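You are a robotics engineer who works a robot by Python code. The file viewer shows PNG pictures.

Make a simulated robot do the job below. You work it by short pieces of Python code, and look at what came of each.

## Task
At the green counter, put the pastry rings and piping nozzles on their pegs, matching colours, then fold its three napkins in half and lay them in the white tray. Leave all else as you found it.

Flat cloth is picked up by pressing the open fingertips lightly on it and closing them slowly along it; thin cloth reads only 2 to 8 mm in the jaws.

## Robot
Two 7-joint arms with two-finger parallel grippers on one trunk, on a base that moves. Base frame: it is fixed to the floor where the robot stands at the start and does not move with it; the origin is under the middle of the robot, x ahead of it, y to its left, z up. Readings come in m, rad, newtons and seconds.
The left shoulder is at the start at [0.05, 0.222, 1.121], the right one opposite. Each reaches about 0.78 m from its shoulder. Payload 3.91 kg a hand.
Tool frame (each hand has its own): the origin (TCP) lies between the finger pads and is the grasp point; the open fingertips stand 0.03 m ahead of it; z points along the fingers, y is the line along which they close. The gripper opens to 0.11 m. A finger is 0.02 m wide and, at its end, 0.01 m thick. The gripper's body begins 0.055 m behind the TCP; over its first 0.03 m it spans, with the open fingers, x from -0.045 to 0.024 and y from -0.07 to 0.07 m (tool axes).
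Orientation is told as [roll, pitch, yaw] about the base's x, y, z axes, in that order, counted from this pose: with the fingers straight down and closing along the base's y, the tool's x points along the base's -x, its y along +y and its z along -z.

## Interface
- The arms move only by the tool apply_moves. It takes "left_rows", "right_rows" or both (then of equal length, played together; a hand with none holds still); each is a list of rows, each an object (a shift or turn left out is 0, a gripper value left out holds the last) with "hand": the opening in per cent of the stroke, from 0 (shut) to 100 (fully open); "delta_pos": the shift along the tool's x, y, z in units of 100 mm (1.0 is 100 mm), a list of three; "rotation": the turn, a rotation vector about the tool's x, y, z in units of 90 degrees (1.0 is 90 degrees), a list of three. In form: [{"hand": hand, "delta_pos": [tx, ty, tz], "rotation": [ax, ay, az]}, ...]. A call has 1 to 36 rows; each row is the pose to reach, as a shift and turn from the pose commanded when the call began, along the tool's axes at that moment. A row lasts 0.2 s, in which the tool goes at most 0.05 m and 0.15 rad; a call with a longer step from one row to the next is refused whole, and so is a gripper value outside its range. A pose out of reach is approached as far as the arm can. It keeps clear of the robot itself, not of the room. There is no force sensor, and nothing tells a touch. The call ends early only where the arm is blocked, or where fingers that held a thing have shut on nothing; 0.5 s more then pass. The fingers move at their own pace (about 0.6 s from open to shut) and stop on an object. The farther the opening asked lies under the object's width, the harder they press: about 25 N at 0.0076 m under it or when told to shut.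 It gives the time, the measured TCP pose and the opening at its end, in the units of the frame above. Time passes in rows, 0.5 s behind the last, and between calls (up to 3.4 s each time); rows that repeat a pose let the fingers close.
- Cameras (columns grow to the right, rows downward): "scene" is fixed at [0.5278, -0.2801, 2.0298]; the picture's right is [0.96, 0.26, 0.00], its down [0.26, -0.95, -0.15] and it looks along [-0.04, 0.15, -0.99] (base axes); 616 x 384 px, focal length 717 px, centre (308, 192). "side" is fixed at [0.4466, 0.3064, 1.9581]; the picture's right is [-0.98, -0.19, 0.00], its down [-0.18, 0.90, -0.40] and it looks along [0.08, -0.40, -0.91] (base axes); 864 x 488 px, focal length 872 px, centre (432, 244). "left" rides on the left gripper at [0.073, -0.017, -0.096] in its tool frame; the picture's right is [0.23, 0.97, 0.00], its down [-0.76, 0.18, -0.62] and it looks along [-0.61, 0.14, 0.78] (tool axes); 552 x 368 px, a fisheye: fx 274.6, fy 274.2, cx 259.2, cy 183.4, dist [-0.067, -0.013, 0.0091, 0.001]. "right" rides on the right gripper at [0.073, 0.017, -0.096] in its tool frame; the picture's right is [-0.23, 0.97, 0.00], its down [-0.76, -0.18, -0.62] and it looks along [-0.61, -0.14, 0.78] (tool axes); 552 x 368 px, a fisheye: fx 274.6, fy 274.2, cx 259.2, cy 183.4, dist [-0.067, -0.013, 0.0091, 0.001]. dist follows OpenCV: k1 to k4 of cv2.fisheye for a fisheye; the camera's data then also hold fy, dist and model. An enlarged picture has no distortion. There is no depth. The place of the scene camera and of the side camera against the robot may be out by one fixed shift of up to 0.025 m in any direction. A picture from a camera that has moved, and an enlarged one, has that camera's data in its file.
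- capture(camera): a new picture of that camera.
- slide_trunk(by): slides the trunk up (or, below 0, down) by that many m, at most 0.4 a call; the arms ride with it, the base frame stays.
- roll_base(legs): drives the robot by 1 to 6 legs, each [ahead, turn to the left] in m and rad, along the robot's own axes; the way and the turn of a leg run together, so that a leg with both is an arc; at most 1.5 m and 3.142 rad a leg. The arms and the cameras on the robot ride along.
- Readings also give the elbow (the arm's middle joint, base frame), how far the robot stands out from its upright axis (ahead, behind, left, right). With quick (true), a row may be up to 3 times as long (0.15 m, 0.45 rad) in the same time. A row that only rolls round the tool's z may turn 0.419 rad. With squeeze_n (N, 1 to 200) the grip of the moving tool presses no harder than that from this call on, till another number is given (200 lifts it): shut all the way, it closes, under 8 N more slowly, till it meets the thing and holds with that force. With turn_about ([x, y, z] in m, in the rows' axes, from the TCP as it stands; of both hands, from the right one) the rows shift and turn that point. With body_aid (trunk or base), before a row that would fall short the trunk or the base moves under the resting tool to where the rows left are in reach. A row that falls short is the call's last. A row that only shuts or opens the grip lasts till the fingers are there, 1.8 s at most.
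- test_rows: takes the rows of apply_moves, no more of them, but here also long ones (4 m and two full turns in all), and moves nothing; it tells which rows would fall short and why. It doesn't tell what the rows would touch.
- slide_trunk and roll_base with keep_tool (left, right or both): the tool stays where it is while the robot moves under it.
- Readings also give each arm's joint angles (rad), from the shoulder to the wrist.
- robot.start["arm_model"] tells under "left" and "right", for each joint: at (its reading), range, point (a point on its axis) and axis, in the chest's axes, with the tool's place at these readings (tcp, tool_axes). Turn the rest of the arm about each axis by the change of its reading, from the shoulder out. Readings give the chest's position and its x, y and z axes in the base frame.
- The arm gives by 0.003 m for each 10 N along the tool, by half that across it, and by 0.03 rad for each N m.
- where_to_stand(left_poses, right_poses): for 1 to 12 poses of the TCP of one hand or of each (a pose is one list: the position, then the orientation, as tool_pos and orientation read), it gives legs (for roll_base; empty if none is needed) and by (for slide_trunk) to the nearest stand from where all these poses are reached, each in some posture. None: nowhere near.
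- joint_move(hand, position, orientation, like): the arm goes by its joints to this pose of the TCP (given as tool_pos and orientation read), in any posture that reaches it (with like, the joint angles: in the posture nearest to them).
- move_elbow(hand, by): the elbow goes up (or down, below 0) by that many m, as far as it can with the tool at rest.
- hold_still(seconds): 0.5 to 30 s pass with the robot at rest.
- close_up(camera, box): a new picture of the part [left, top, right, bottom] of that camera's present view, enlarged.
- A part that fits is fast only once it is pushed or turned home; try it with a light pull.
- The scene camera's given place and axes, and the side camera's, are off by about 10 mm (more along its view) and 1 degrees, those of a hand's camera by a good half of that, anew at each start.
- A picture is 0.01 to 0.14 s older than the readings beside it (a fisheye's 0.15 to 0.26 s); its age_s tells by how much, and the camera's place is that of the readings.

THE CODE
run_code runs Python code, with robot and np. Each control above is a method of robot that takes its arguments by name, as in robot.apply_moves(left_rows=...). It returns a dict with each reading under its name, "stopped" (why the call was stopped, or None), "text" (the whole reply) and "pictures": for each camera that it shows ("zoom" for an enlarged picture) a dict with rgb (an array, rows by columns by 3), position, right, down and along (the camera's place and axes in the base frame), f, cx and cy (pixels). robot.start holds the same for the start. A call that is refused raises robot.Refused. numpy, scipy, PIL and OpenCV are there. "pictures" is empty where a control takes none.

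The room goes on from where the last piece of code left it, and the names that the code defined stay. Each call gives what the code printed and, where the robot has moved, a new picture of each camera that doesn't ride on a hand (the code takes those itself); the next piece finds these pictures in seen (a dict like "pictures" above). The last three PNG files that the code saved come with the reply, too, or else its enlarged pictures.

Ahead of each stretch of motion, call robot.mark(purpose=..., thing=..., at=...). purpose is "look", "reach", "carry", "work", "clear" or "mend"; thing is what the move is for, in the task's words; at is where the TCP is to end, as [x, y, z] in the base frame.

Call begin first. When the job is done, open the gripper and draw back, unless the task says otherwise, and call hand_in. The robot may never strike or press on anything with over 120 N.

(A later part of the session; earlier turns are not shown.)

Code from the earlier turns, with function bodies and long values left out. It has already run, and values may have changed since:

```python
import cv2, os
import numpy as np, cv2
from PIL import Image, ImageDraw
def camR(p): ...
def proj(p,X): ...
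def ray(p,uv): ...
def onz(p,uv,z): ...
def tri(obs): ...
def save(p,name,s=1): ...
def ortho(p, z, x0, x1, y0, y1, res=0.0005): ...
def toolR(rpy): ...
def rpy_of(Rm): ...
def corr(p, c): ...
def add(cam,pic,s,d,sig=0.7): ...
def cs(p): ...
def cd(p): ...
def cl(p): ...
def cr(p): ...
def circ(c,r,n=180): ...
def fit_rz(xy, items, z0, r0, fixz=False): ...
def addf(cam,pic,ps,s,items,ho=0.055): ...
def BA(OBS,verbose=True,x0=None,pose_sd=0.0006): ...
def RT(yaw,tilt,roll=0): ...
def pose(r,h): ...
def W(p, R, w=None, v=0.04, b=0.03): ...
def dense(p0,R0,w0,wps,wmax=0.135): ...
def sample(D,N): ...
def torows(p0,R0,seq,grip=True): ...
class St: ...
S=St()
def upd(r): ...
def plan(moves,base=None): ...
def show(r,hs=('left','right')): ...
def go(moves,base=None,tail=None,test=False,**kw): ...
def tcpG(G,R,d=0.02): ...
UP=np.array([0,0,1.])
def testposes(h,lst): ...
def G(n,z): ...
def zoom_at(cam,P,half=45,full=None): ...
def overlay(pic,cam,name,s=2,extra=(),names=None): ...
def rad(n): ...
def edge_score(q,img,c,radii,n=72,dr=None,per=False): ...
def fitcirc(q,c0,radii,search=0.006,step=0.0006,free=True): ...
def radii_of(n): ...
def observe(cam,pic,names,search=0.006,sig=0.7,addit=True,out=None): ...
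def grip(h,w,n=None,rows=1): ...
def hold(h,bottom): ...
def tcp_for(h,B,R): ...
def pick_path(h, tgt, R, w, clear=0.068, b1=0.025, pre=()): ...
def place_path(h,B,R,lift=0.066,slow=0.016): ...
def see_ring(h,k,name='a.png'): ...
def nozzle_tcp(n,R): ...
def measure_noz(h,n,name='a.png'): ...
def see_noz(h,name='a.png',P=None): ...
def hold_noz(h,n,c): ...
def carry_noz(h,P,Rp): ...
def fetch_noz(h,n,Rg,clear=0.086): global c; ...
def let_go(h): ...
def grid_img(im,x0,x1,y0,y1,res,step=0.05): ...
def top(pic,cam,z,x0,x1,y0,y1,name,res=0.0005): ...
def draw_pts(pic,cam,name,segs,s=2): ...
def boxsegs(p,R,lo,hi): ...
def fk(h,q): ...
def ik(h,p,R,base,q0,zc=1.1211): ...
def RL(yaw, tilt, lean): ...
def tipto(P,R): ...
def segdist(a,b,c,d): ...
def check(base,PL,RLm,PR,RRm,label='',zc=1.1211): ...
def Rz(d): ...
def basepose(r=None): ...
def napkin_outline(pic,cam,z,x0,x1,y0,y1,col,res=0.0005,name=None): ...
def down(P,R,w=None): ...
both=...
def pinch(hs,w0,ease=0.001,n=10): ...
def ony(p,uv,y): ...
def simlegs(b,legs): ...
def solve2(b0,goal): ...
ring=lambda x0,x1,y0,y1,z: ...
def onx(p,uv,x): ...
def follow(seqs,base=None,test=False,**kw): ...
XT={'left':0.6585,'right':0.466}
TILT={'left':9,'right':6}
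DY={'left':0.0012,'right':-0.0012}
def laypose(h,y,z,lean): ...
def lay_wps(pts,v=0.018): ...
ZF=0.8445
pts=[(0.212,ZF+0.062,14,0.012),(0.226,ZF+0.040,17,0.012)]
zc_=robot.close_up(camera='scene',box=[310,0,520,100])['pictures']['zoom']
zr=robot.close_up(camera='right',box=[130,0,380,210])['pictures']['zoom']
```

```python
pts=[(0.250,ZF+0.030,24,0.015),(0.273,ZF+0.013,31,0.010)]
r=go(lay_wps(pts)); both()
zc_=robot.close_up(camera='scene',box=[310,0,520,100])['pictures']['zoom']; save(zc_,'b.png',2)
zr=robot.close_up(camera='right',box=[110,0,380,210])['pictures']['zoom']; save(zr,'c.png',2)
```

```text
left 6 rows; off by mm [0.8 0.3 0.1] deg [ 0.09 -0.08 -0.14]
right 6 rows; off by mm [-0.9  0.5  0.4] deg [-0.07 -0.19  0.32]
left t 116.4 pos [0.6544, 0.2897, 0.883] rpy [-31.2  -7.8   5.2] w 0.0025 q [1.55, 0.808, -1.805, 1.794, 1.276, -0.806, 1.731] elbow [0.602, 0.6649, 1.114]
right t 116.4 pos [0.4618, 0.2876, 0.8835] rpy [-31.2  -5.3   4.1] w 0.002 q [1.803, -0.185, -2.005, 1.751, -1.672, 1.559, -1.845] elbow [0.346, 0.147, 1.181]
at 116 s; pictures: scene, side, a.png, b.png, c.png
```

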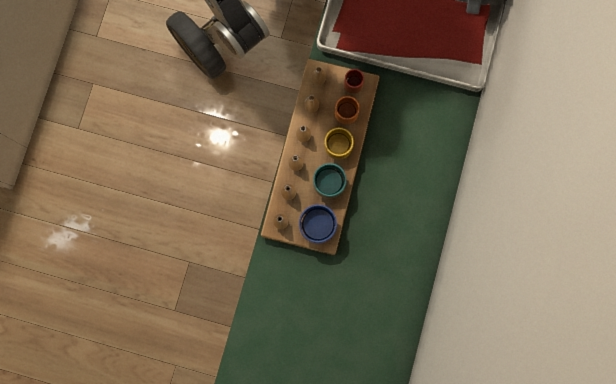

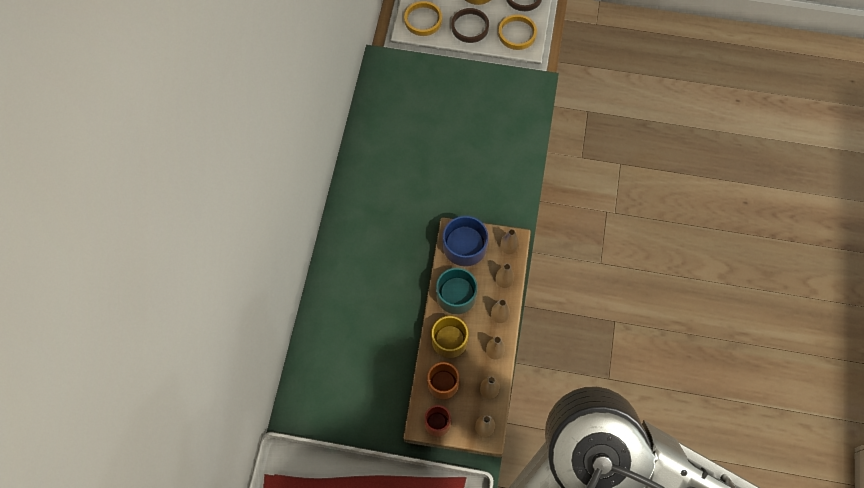

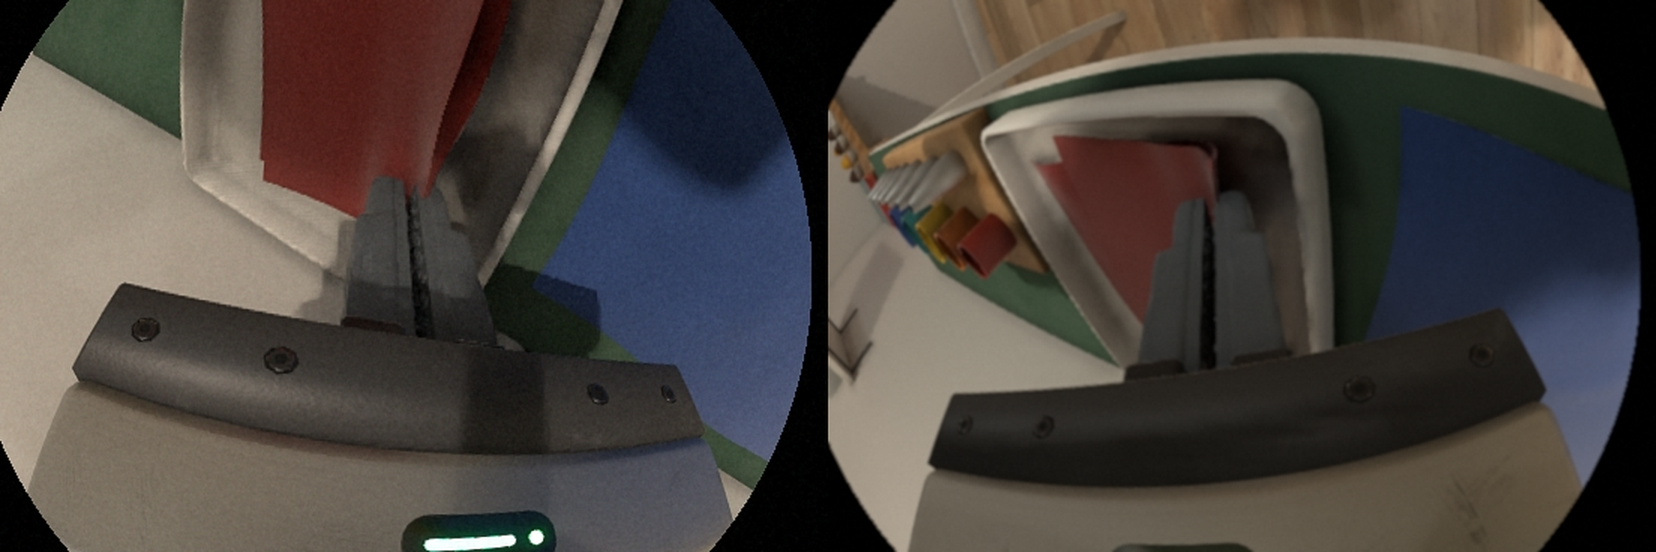

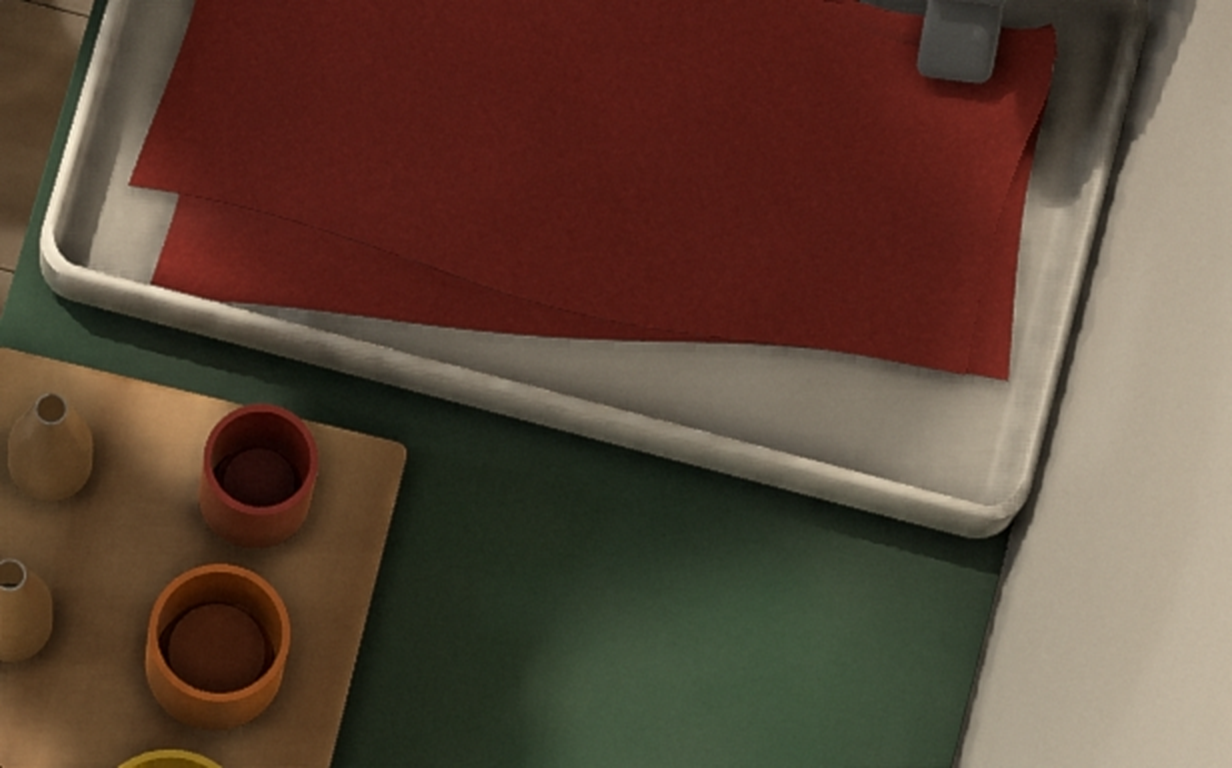

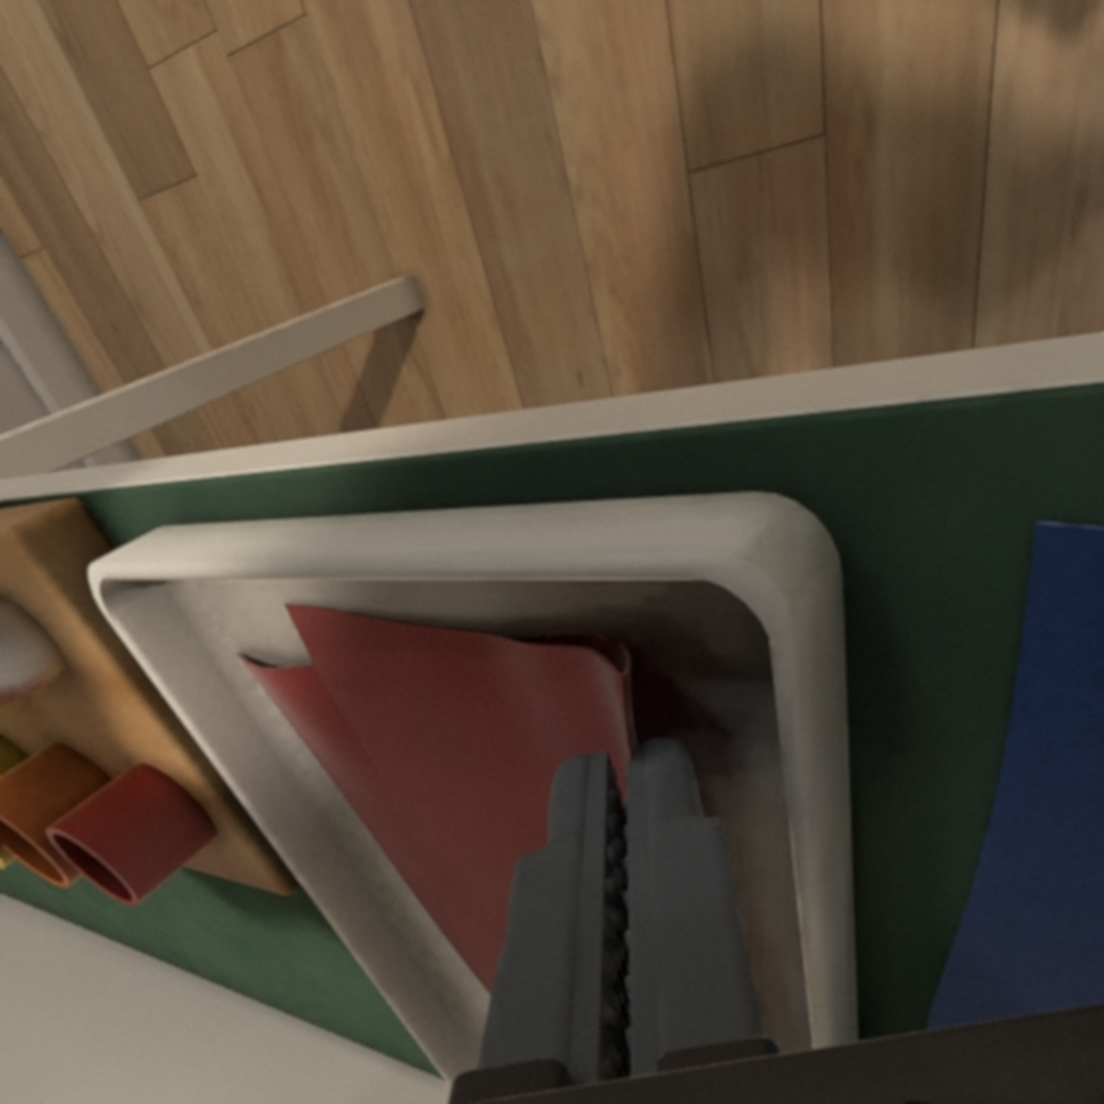

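```python
for uv in [(128,185),(152,284),(966,372),(1008,380)]: print(np.round(onz(cs(zc_),np.array(uv)/2,0.848),4))
pts=[(0.240,ZF+0.048,22,0.02),(0.203,ZF+0.090,12,0.02),(0.178,ZF+0.115,6,0.018),(0.159,ZF+0.116,3,0.010)]
robot.mark(purpose='mend',thing='red napkin',at=list(laypose('left',0.159,ZF+0.116,3)[0]))
r=go(lay_wps(pts)); both()
zc_=robot.close_up(camera='scene',box=[310,0,520,100])['pictures']['zoom']; save(zc_,'b.png',2)
zr=robot.close_up(camera='right',box=[160,0,360,190])['pictures']['zoom']; save(zr,'c.png',2)
```

```text
[0.4391 0.1737 0.848 ]
[0.454  0.1465 0.848 ]
[0.6876 0.1858 0.848 ]
[0.6999 0.1868 0.848 ]
left 11 rows; off by mm [ 0.1 -0.7  0.1] deg [-0.06  0.11 -0.1 ]
right 11 rows; off by mm [ 0.5 -0.  -0.1] deg [ 0.09  0.09 -0.09]
left t 119.0 pos [0.6539, 0.161, 0.9902] rpy [-3.1 -8.9  1.1] w 0.0025 q [1.758, 0.045, -1.742, 0.878, 1.674, -1.489, 1.407] elbow [0.552, 0.45, 1.174]
right t 119.0 pos [0.4633, 0.1593, 0.9902] rpy [-2.9 -5.9  0.9] w 0.002 q [1.906, 0.506, -1.778, 1.843, -1.405, 1.41, -2.421] elbow [0.215, -0.006, 1.207]
at 120 s; pictures: scene, side, a.png, b.png, c.png
```

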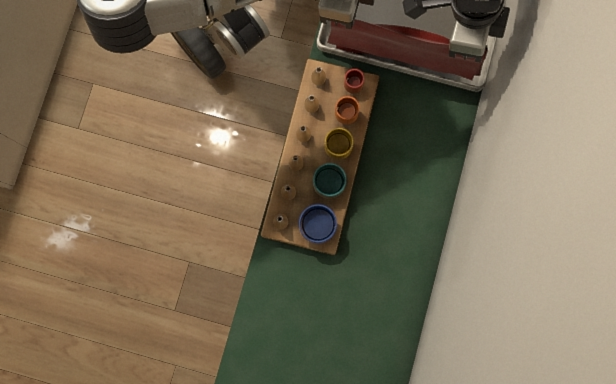

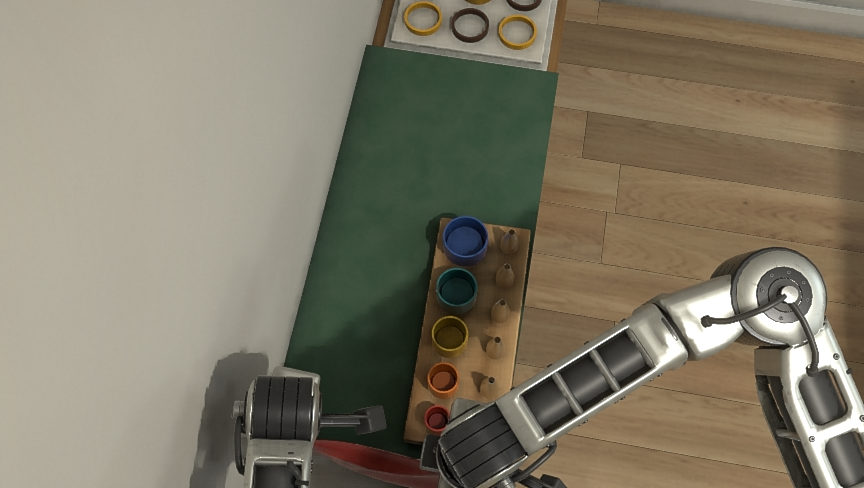

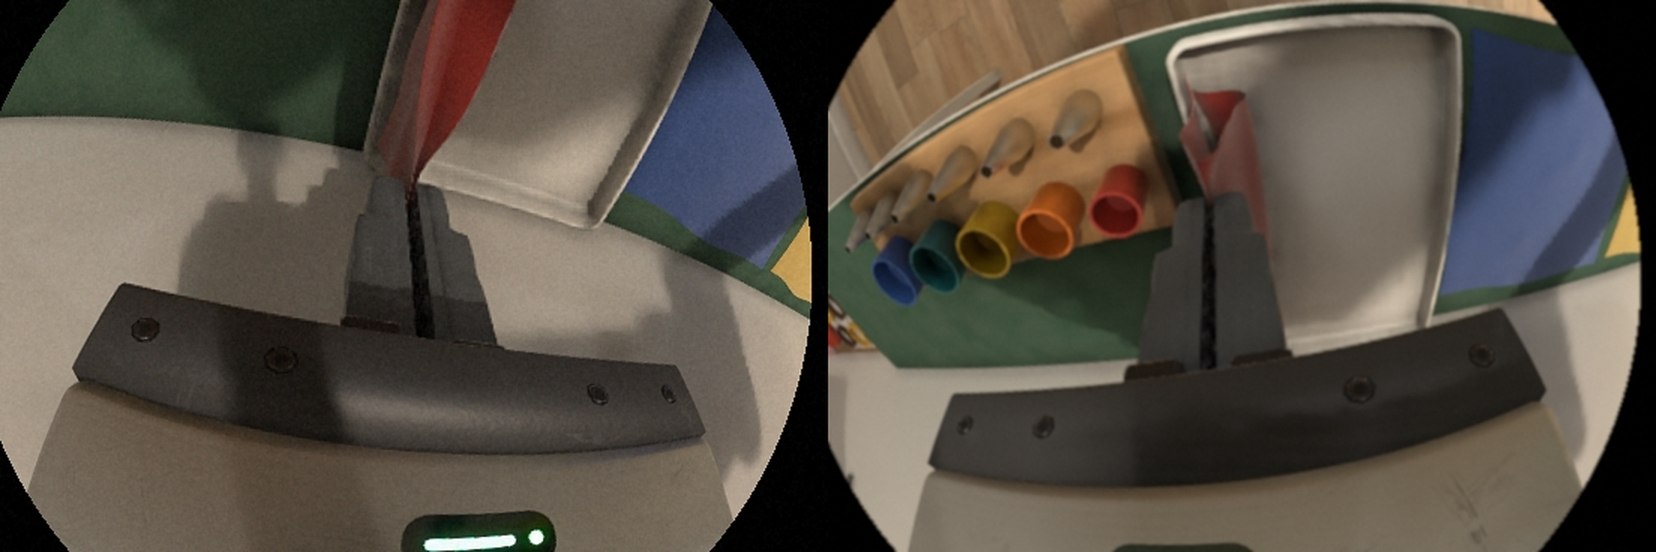

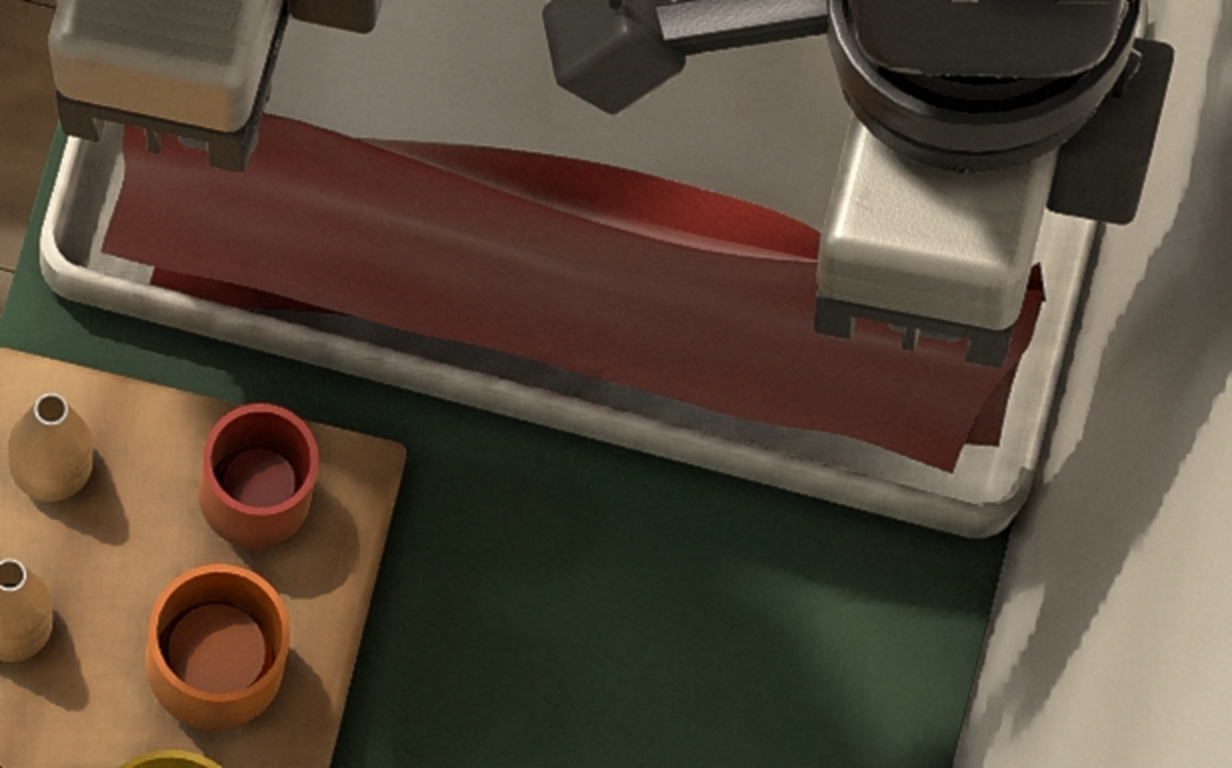

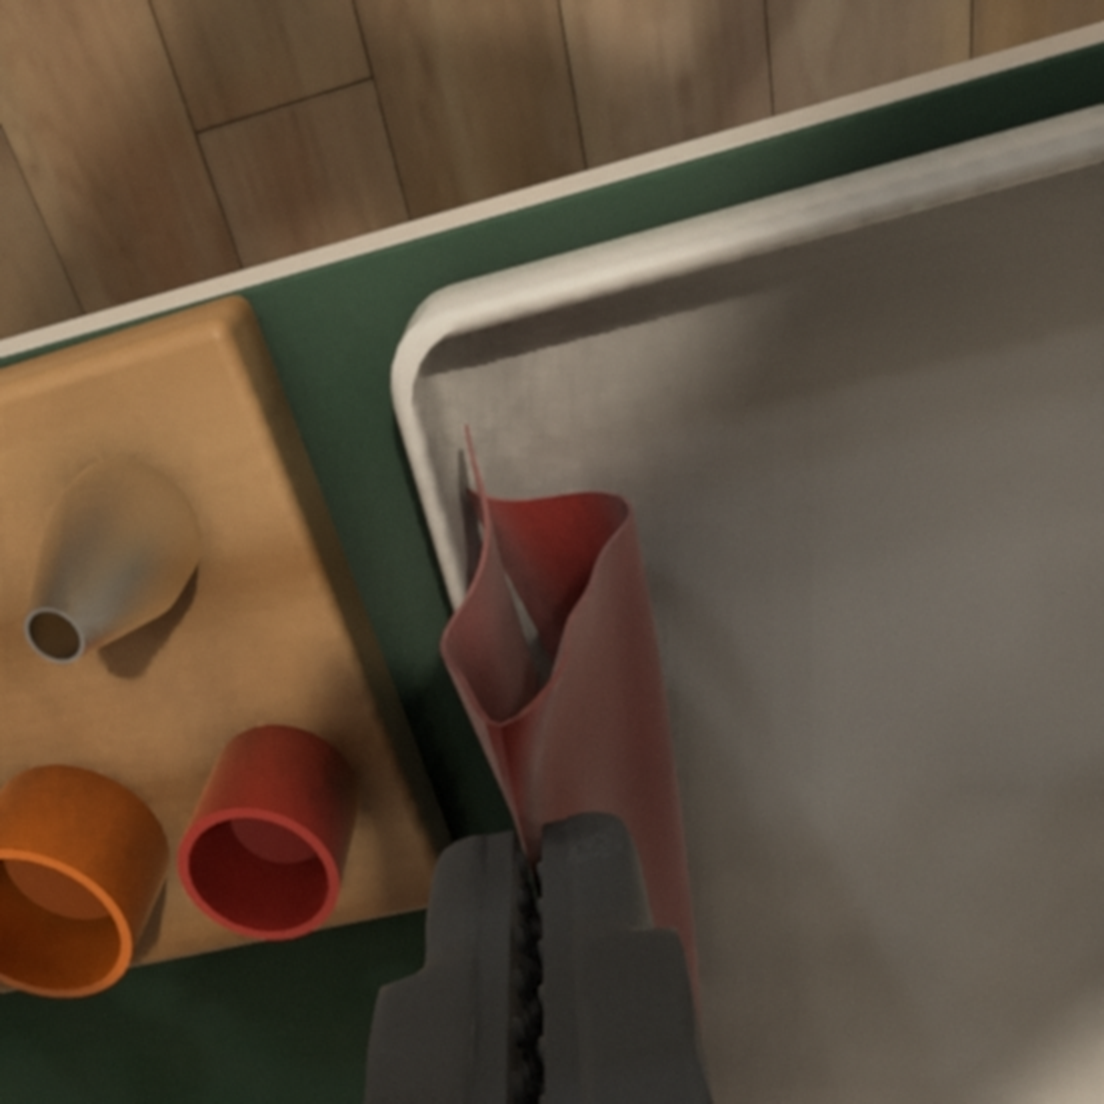

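```python
pts=[(0.162,ZF+0.102,4,0.008),(0.180,ZF+0.086,9,0.012),(0.206,ZF+0.062,16,0.016),(0.233,ZF+0.036,24,0.016),(0.254,ZF+0.013,32,0.010)]
robot.mark(purpose='carry',thing='red napkin',at=list(laypose('left',0.254,ZF+0.013,32)[0]))
r=go(lay_wps(pts)); both()
zc_=robot.close_up(camera='scene',box=[310,0,520,100])['pictures']['zoom']; save(zc_,'b.png',2)
zr=robot.close_up(camera='right',box=[110,20,380,210])['pictures']['zoom']; save(zr,'c.png',2)
```

```text
left 13 rows; off by mm [-0.7  0.1 -0.3] deg [0. 0. 0.]
right 13 rows; off by mm [-0.3 -0.7  0.4] deg [-0.07  0.1   0.12]
left t 122.6 pos [0.6529, 0.2709, 0.8823] rpy [-32.3  -7.6   5.5] w 0.0025 q [1.56, 0.754, -1.826, 1.754, 1.272, -0.775, 1.763] elbow [0.604, 0.649, 1.115]
right t 122.6 pos [0.4624, 0.2679, 0.8832] rpy [-32.2  -5.    4. ] w 0.002 q [1.798, -0.14, -2.018, 1.766, -1.696, 1.567, -1.869] elbow [0.342, 0.134, 1.18]
at 123 s; pictures: scene, side, a.png, b.png, c.png
```

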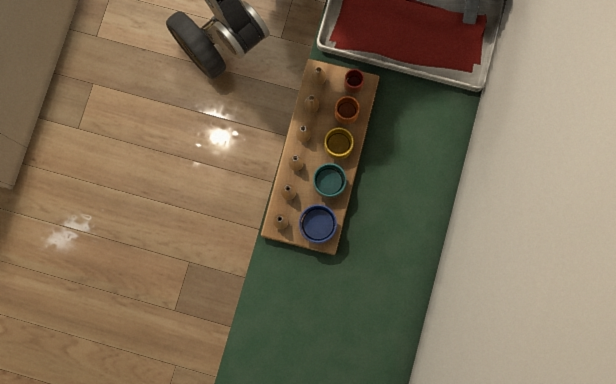

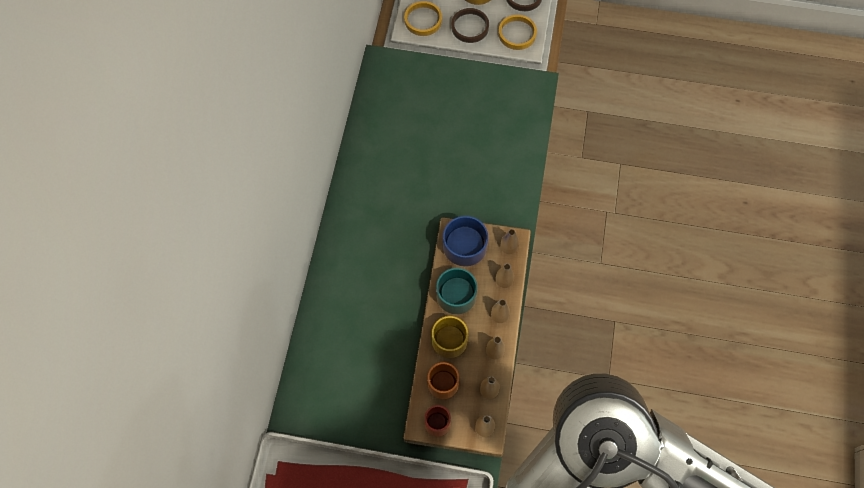

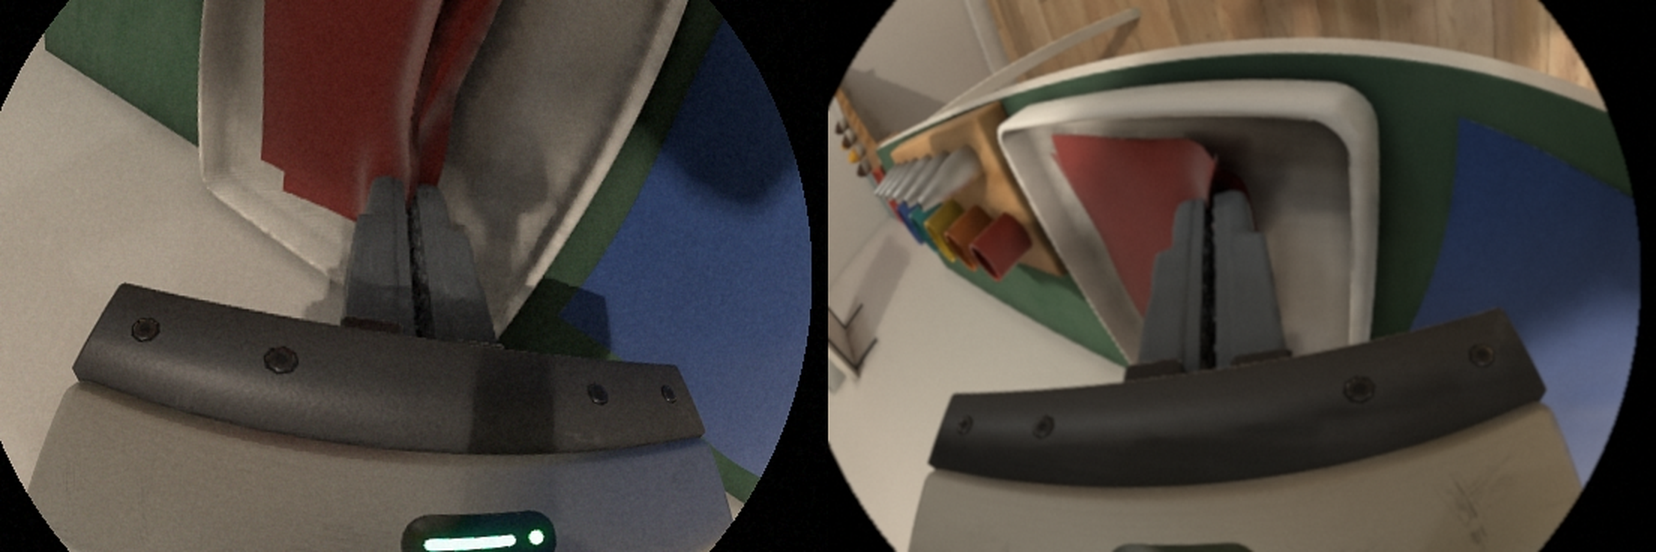

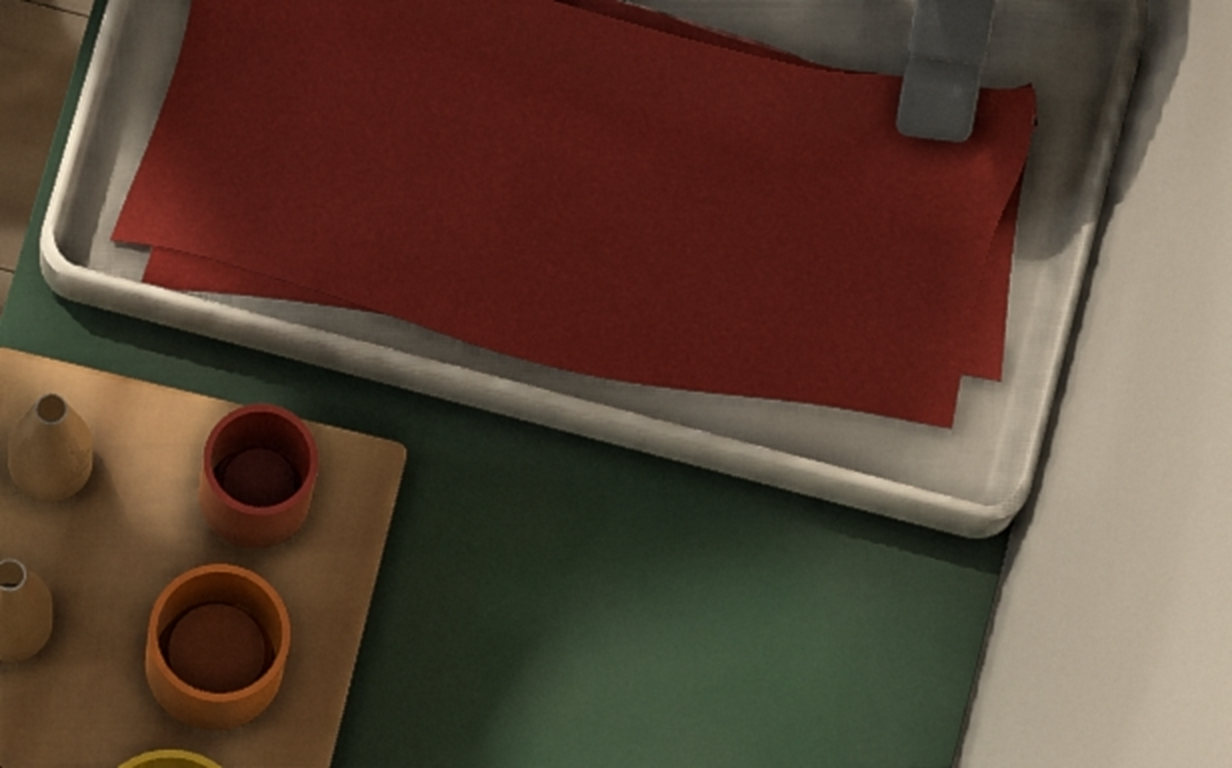

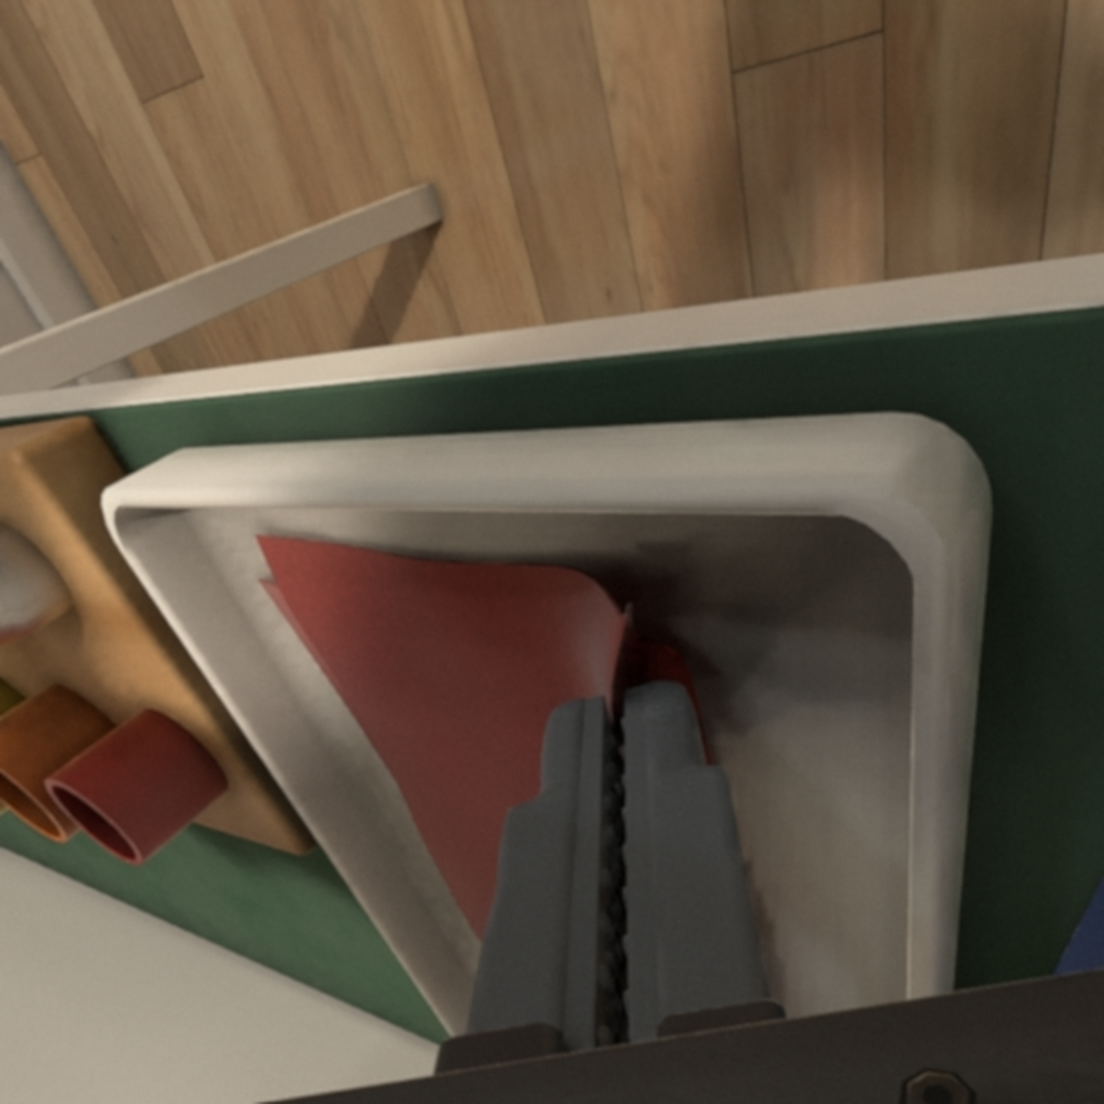

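```python
WO=0.041
Rf_=RT(0,6); Rn_=RT(0,3)
PLf=np.array([0.6545,0.4503,0.8392]); PRn=np.array([0.4615,0.452,0.8392])
mv={}
for h,P,R in (('left',PLf,Rf_),('right',PRn,Rn_)):
    p0,R0_=S.pose[h]
    mv[h]=[W(p0-R0_[:,2]*0.028,R0_,0.018,v=0.012,b=0.012),W(p0-R0_[:,2]*0.045+UP*0.03,R0_,0.025,v=0.03,b=0.02),W(tipto(P+np.array([-0.008,-0.02,0.10]),R),R,WO)]
S.cw={'left':0.014,'right':0.014}
t=go(mv,test=True)
full={h:mv[h]+down(P,R) for h,P,R in (('left',PLf,Rf_),('right',PRn,Rn_))}
t2=go(full,test=True)
if 'every row is in reach' in t['text']:
    robot.mark(purpose='clear',thing='red napkin',at=list(mv['left'][1]['p']))
    rows=[{'hand':0.014/0.11*100}]
    r=robot.apply_moves(left_rows=rows,right_rows=rows); upd(r); show(r)
    r=go(mv); both()
    zc_=robot.close_up(camera='scene',box=[310,0,520,100])['pictures']['zoom']; save(zc_,'b.png',2)
    zr=robot.close_up(camera='right',box=[30,20,230,210])['pictures']['zoom']; save(zr,'c.png',2)
```

```text
10 rows: every row is in reach
14 rows: every row is in reach
left t 123.1 pos [0.6529, 0.271, 0.8829] rpy [-32.3  -7.6   5.5] w 0.0135 q [1.56, 0.754, -1.824, 1.754, 1.274, -0.777, 1.763] elbow [0.604, 0.649, 1.116]
right t 123.1 pos [0.4625, 0.268, 0.883] rpy [-32.2  -5.    4. ] w 0.014 q [1.798, -0.14, -2.019, 1.766, -1.696, 1.567, -1.869] elbow [0.342, 0.134, 1.18]
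left 10 rows; off by mm [0.4 0.8 0.3] deg [-0.28 -0.02  0.08]
right 10 rows; off by mm [ 0.9  0.6 -0.8] deg [-0.17  0.31 -0.18]
left t 125.6 pos [0.6438, 0.4311, 0.9693] rpy [-0.3 -6.   0.1] w 0.0415 q [1.901, 0.976, -1.857, 1.934, 1.632, -1.484, 1.506] elbow [0.583, 0.717, 1.177]
right t 125.6 pos [0.4528, 0.4326, 0.9684] rpy [-0.2 -2.7 -0.2] w 0.041 q [1.772, -0.227, -1.595, 1.663, -1.429, 1.477, -1.824] elbow [0.351, 0.161, 1.179]
at 126 s; pictures: scene, side, a.png, b.png, c.png
```

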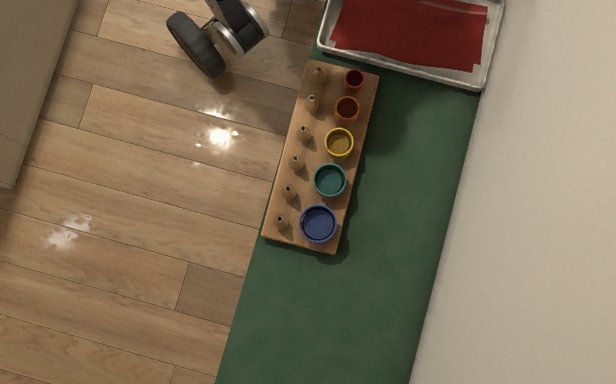

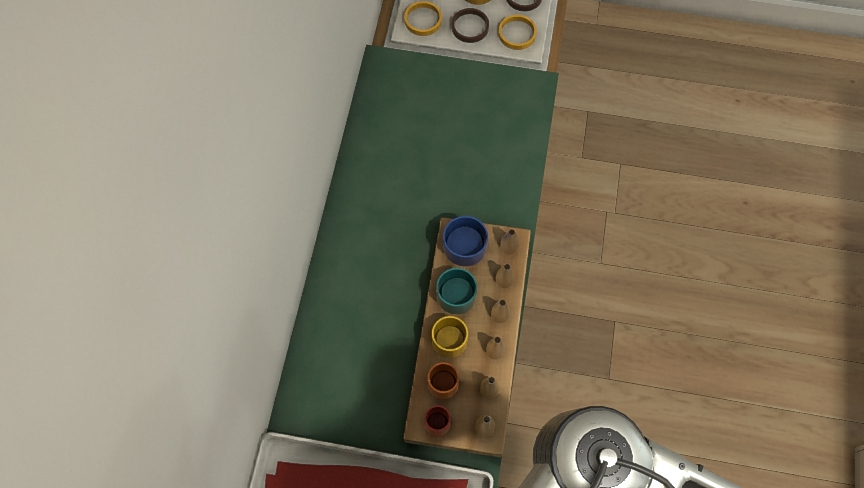

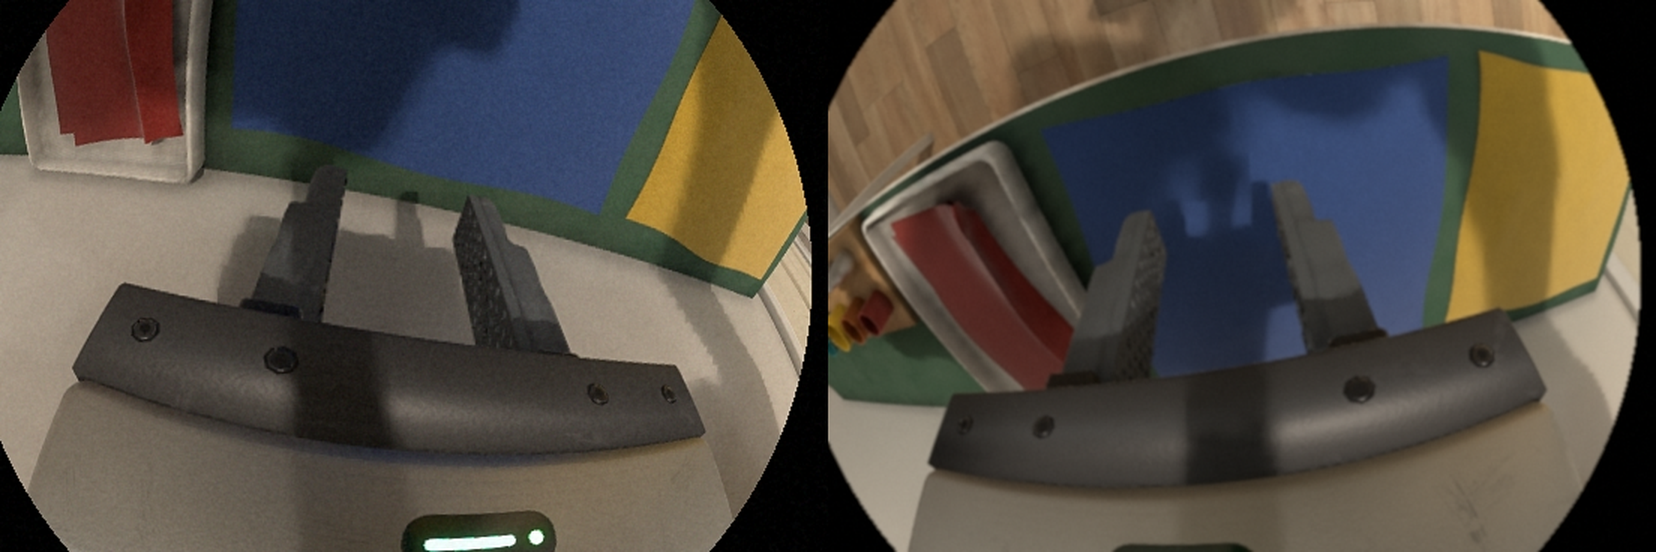

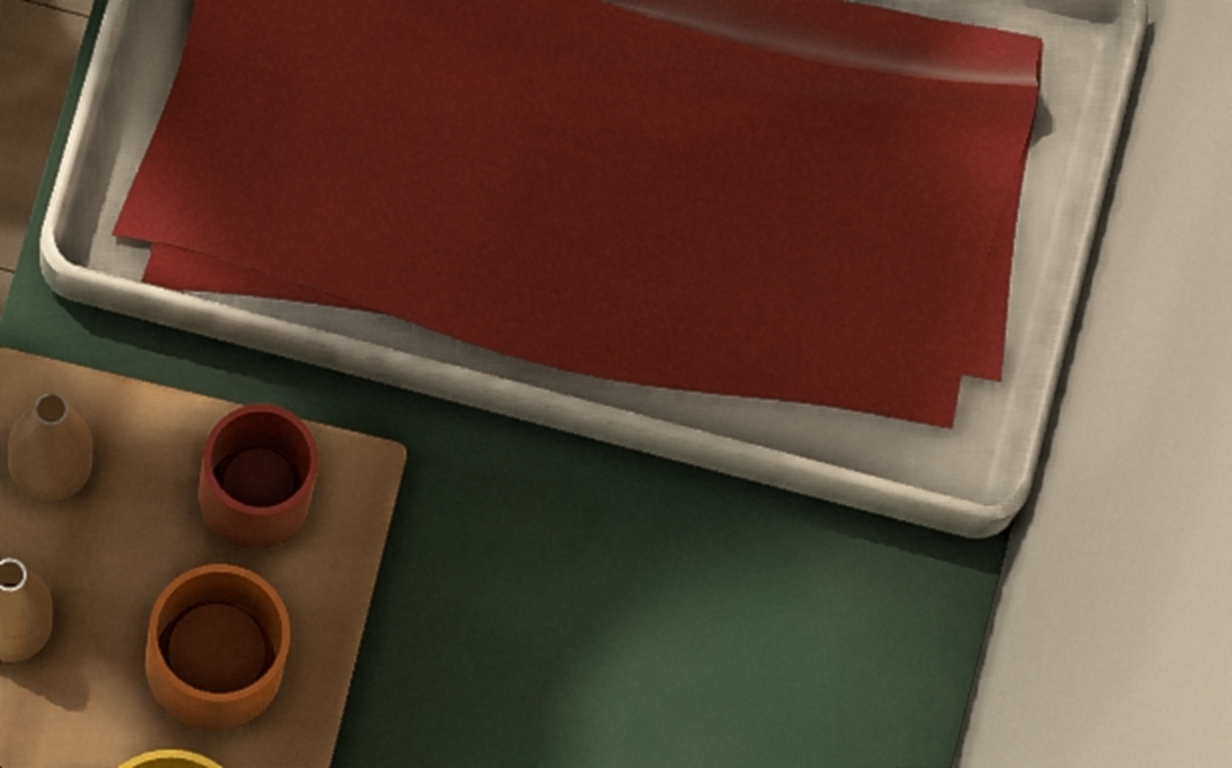

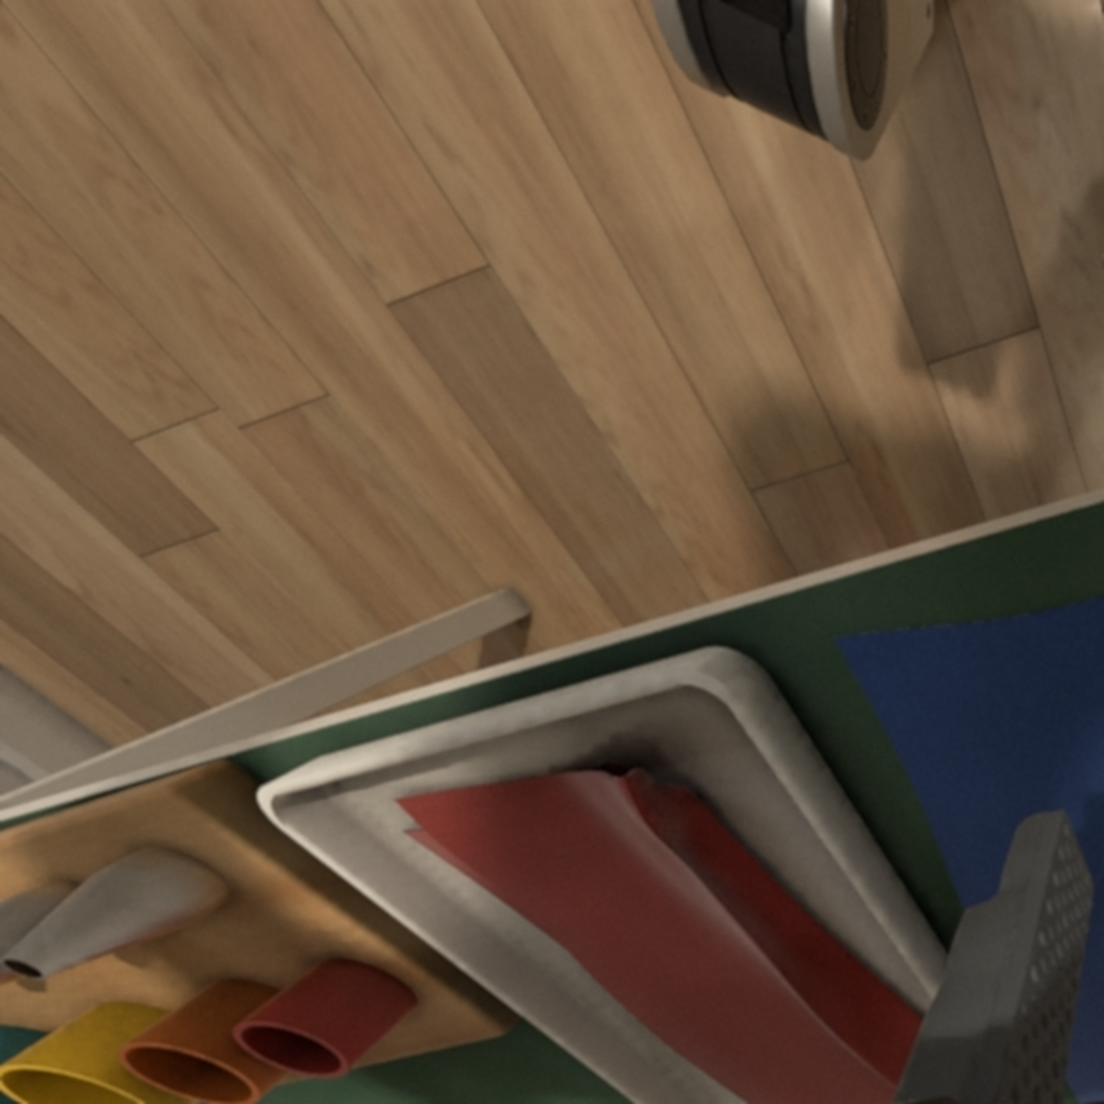

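```python
zl=robot.close_up(camera='left',box=[20,0,150,130])['pictures']['zoom']; save(zl,'a.png',2)
zr2=robot.close_up(camera='right',box=[35,120,185,265])['pictures']['zoom']
top(zr2,'right',0.849,0.40,0.73,0.11,0.33,'b1.png'); top(zl,'left',0.849,0.40,0.73,0.11,0.33,'b2.png'); top(zc_,'scene',0.849,0.40,0.73,0.11,0.33,'b3.png')
Image.fromarray(np.hstack([np.array(Image.open(f)) for f in('b1.png','b2.png','b3.png')])).save('b.png'); [os.remove(f) for f in('b1.png','b2.png','b3.png')]
zy=robot.close_up(camera='right',box=[400,25,545,220])['pictures']['zoom']
PY=napkin_outline(zy,'right',0.839,0.39,0.74,0.55,0.90,'yellow',name='c.png')
```

```text
centroid [0.562 0.723] area 0.06
  x 0.445: y 0.6095..0.7940 mid 0.7018
  x 0.480: y 0.6075..0.8255 mid 0.7165
  x 0.515: y 0.6035..0.8570 mid 0.7303
  x 0.550: y 0.5990..0.8560 mid 0.7275
  x 0.585: y 0.5985..0.8530 mid 0.7258
  x 0.620: y 0.6005..0.8505 mid 0.7255
  x 0.655: y 0.6025..0.8510 mid 0.7268
  y 0.618: x 0.4250..0.6785 mid 0.5517
  y 0.653: x 0.4300..0.6780 mid 0.5540
  y 0.688: x 0.4325..0.6845 mid 0.5585
  y 0.723: x 0.4320..0.6885 mid 0.5603
  y 0.758: x 0.4330..0.6885 mid 0.5607
  y 0.793: x 0.4435..0.6835 mid 0.5635
  y 0.828: x 0.4825..0.6810 mid 0.5817
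at 126 s; pictures: a.png, b.png, c.png
```

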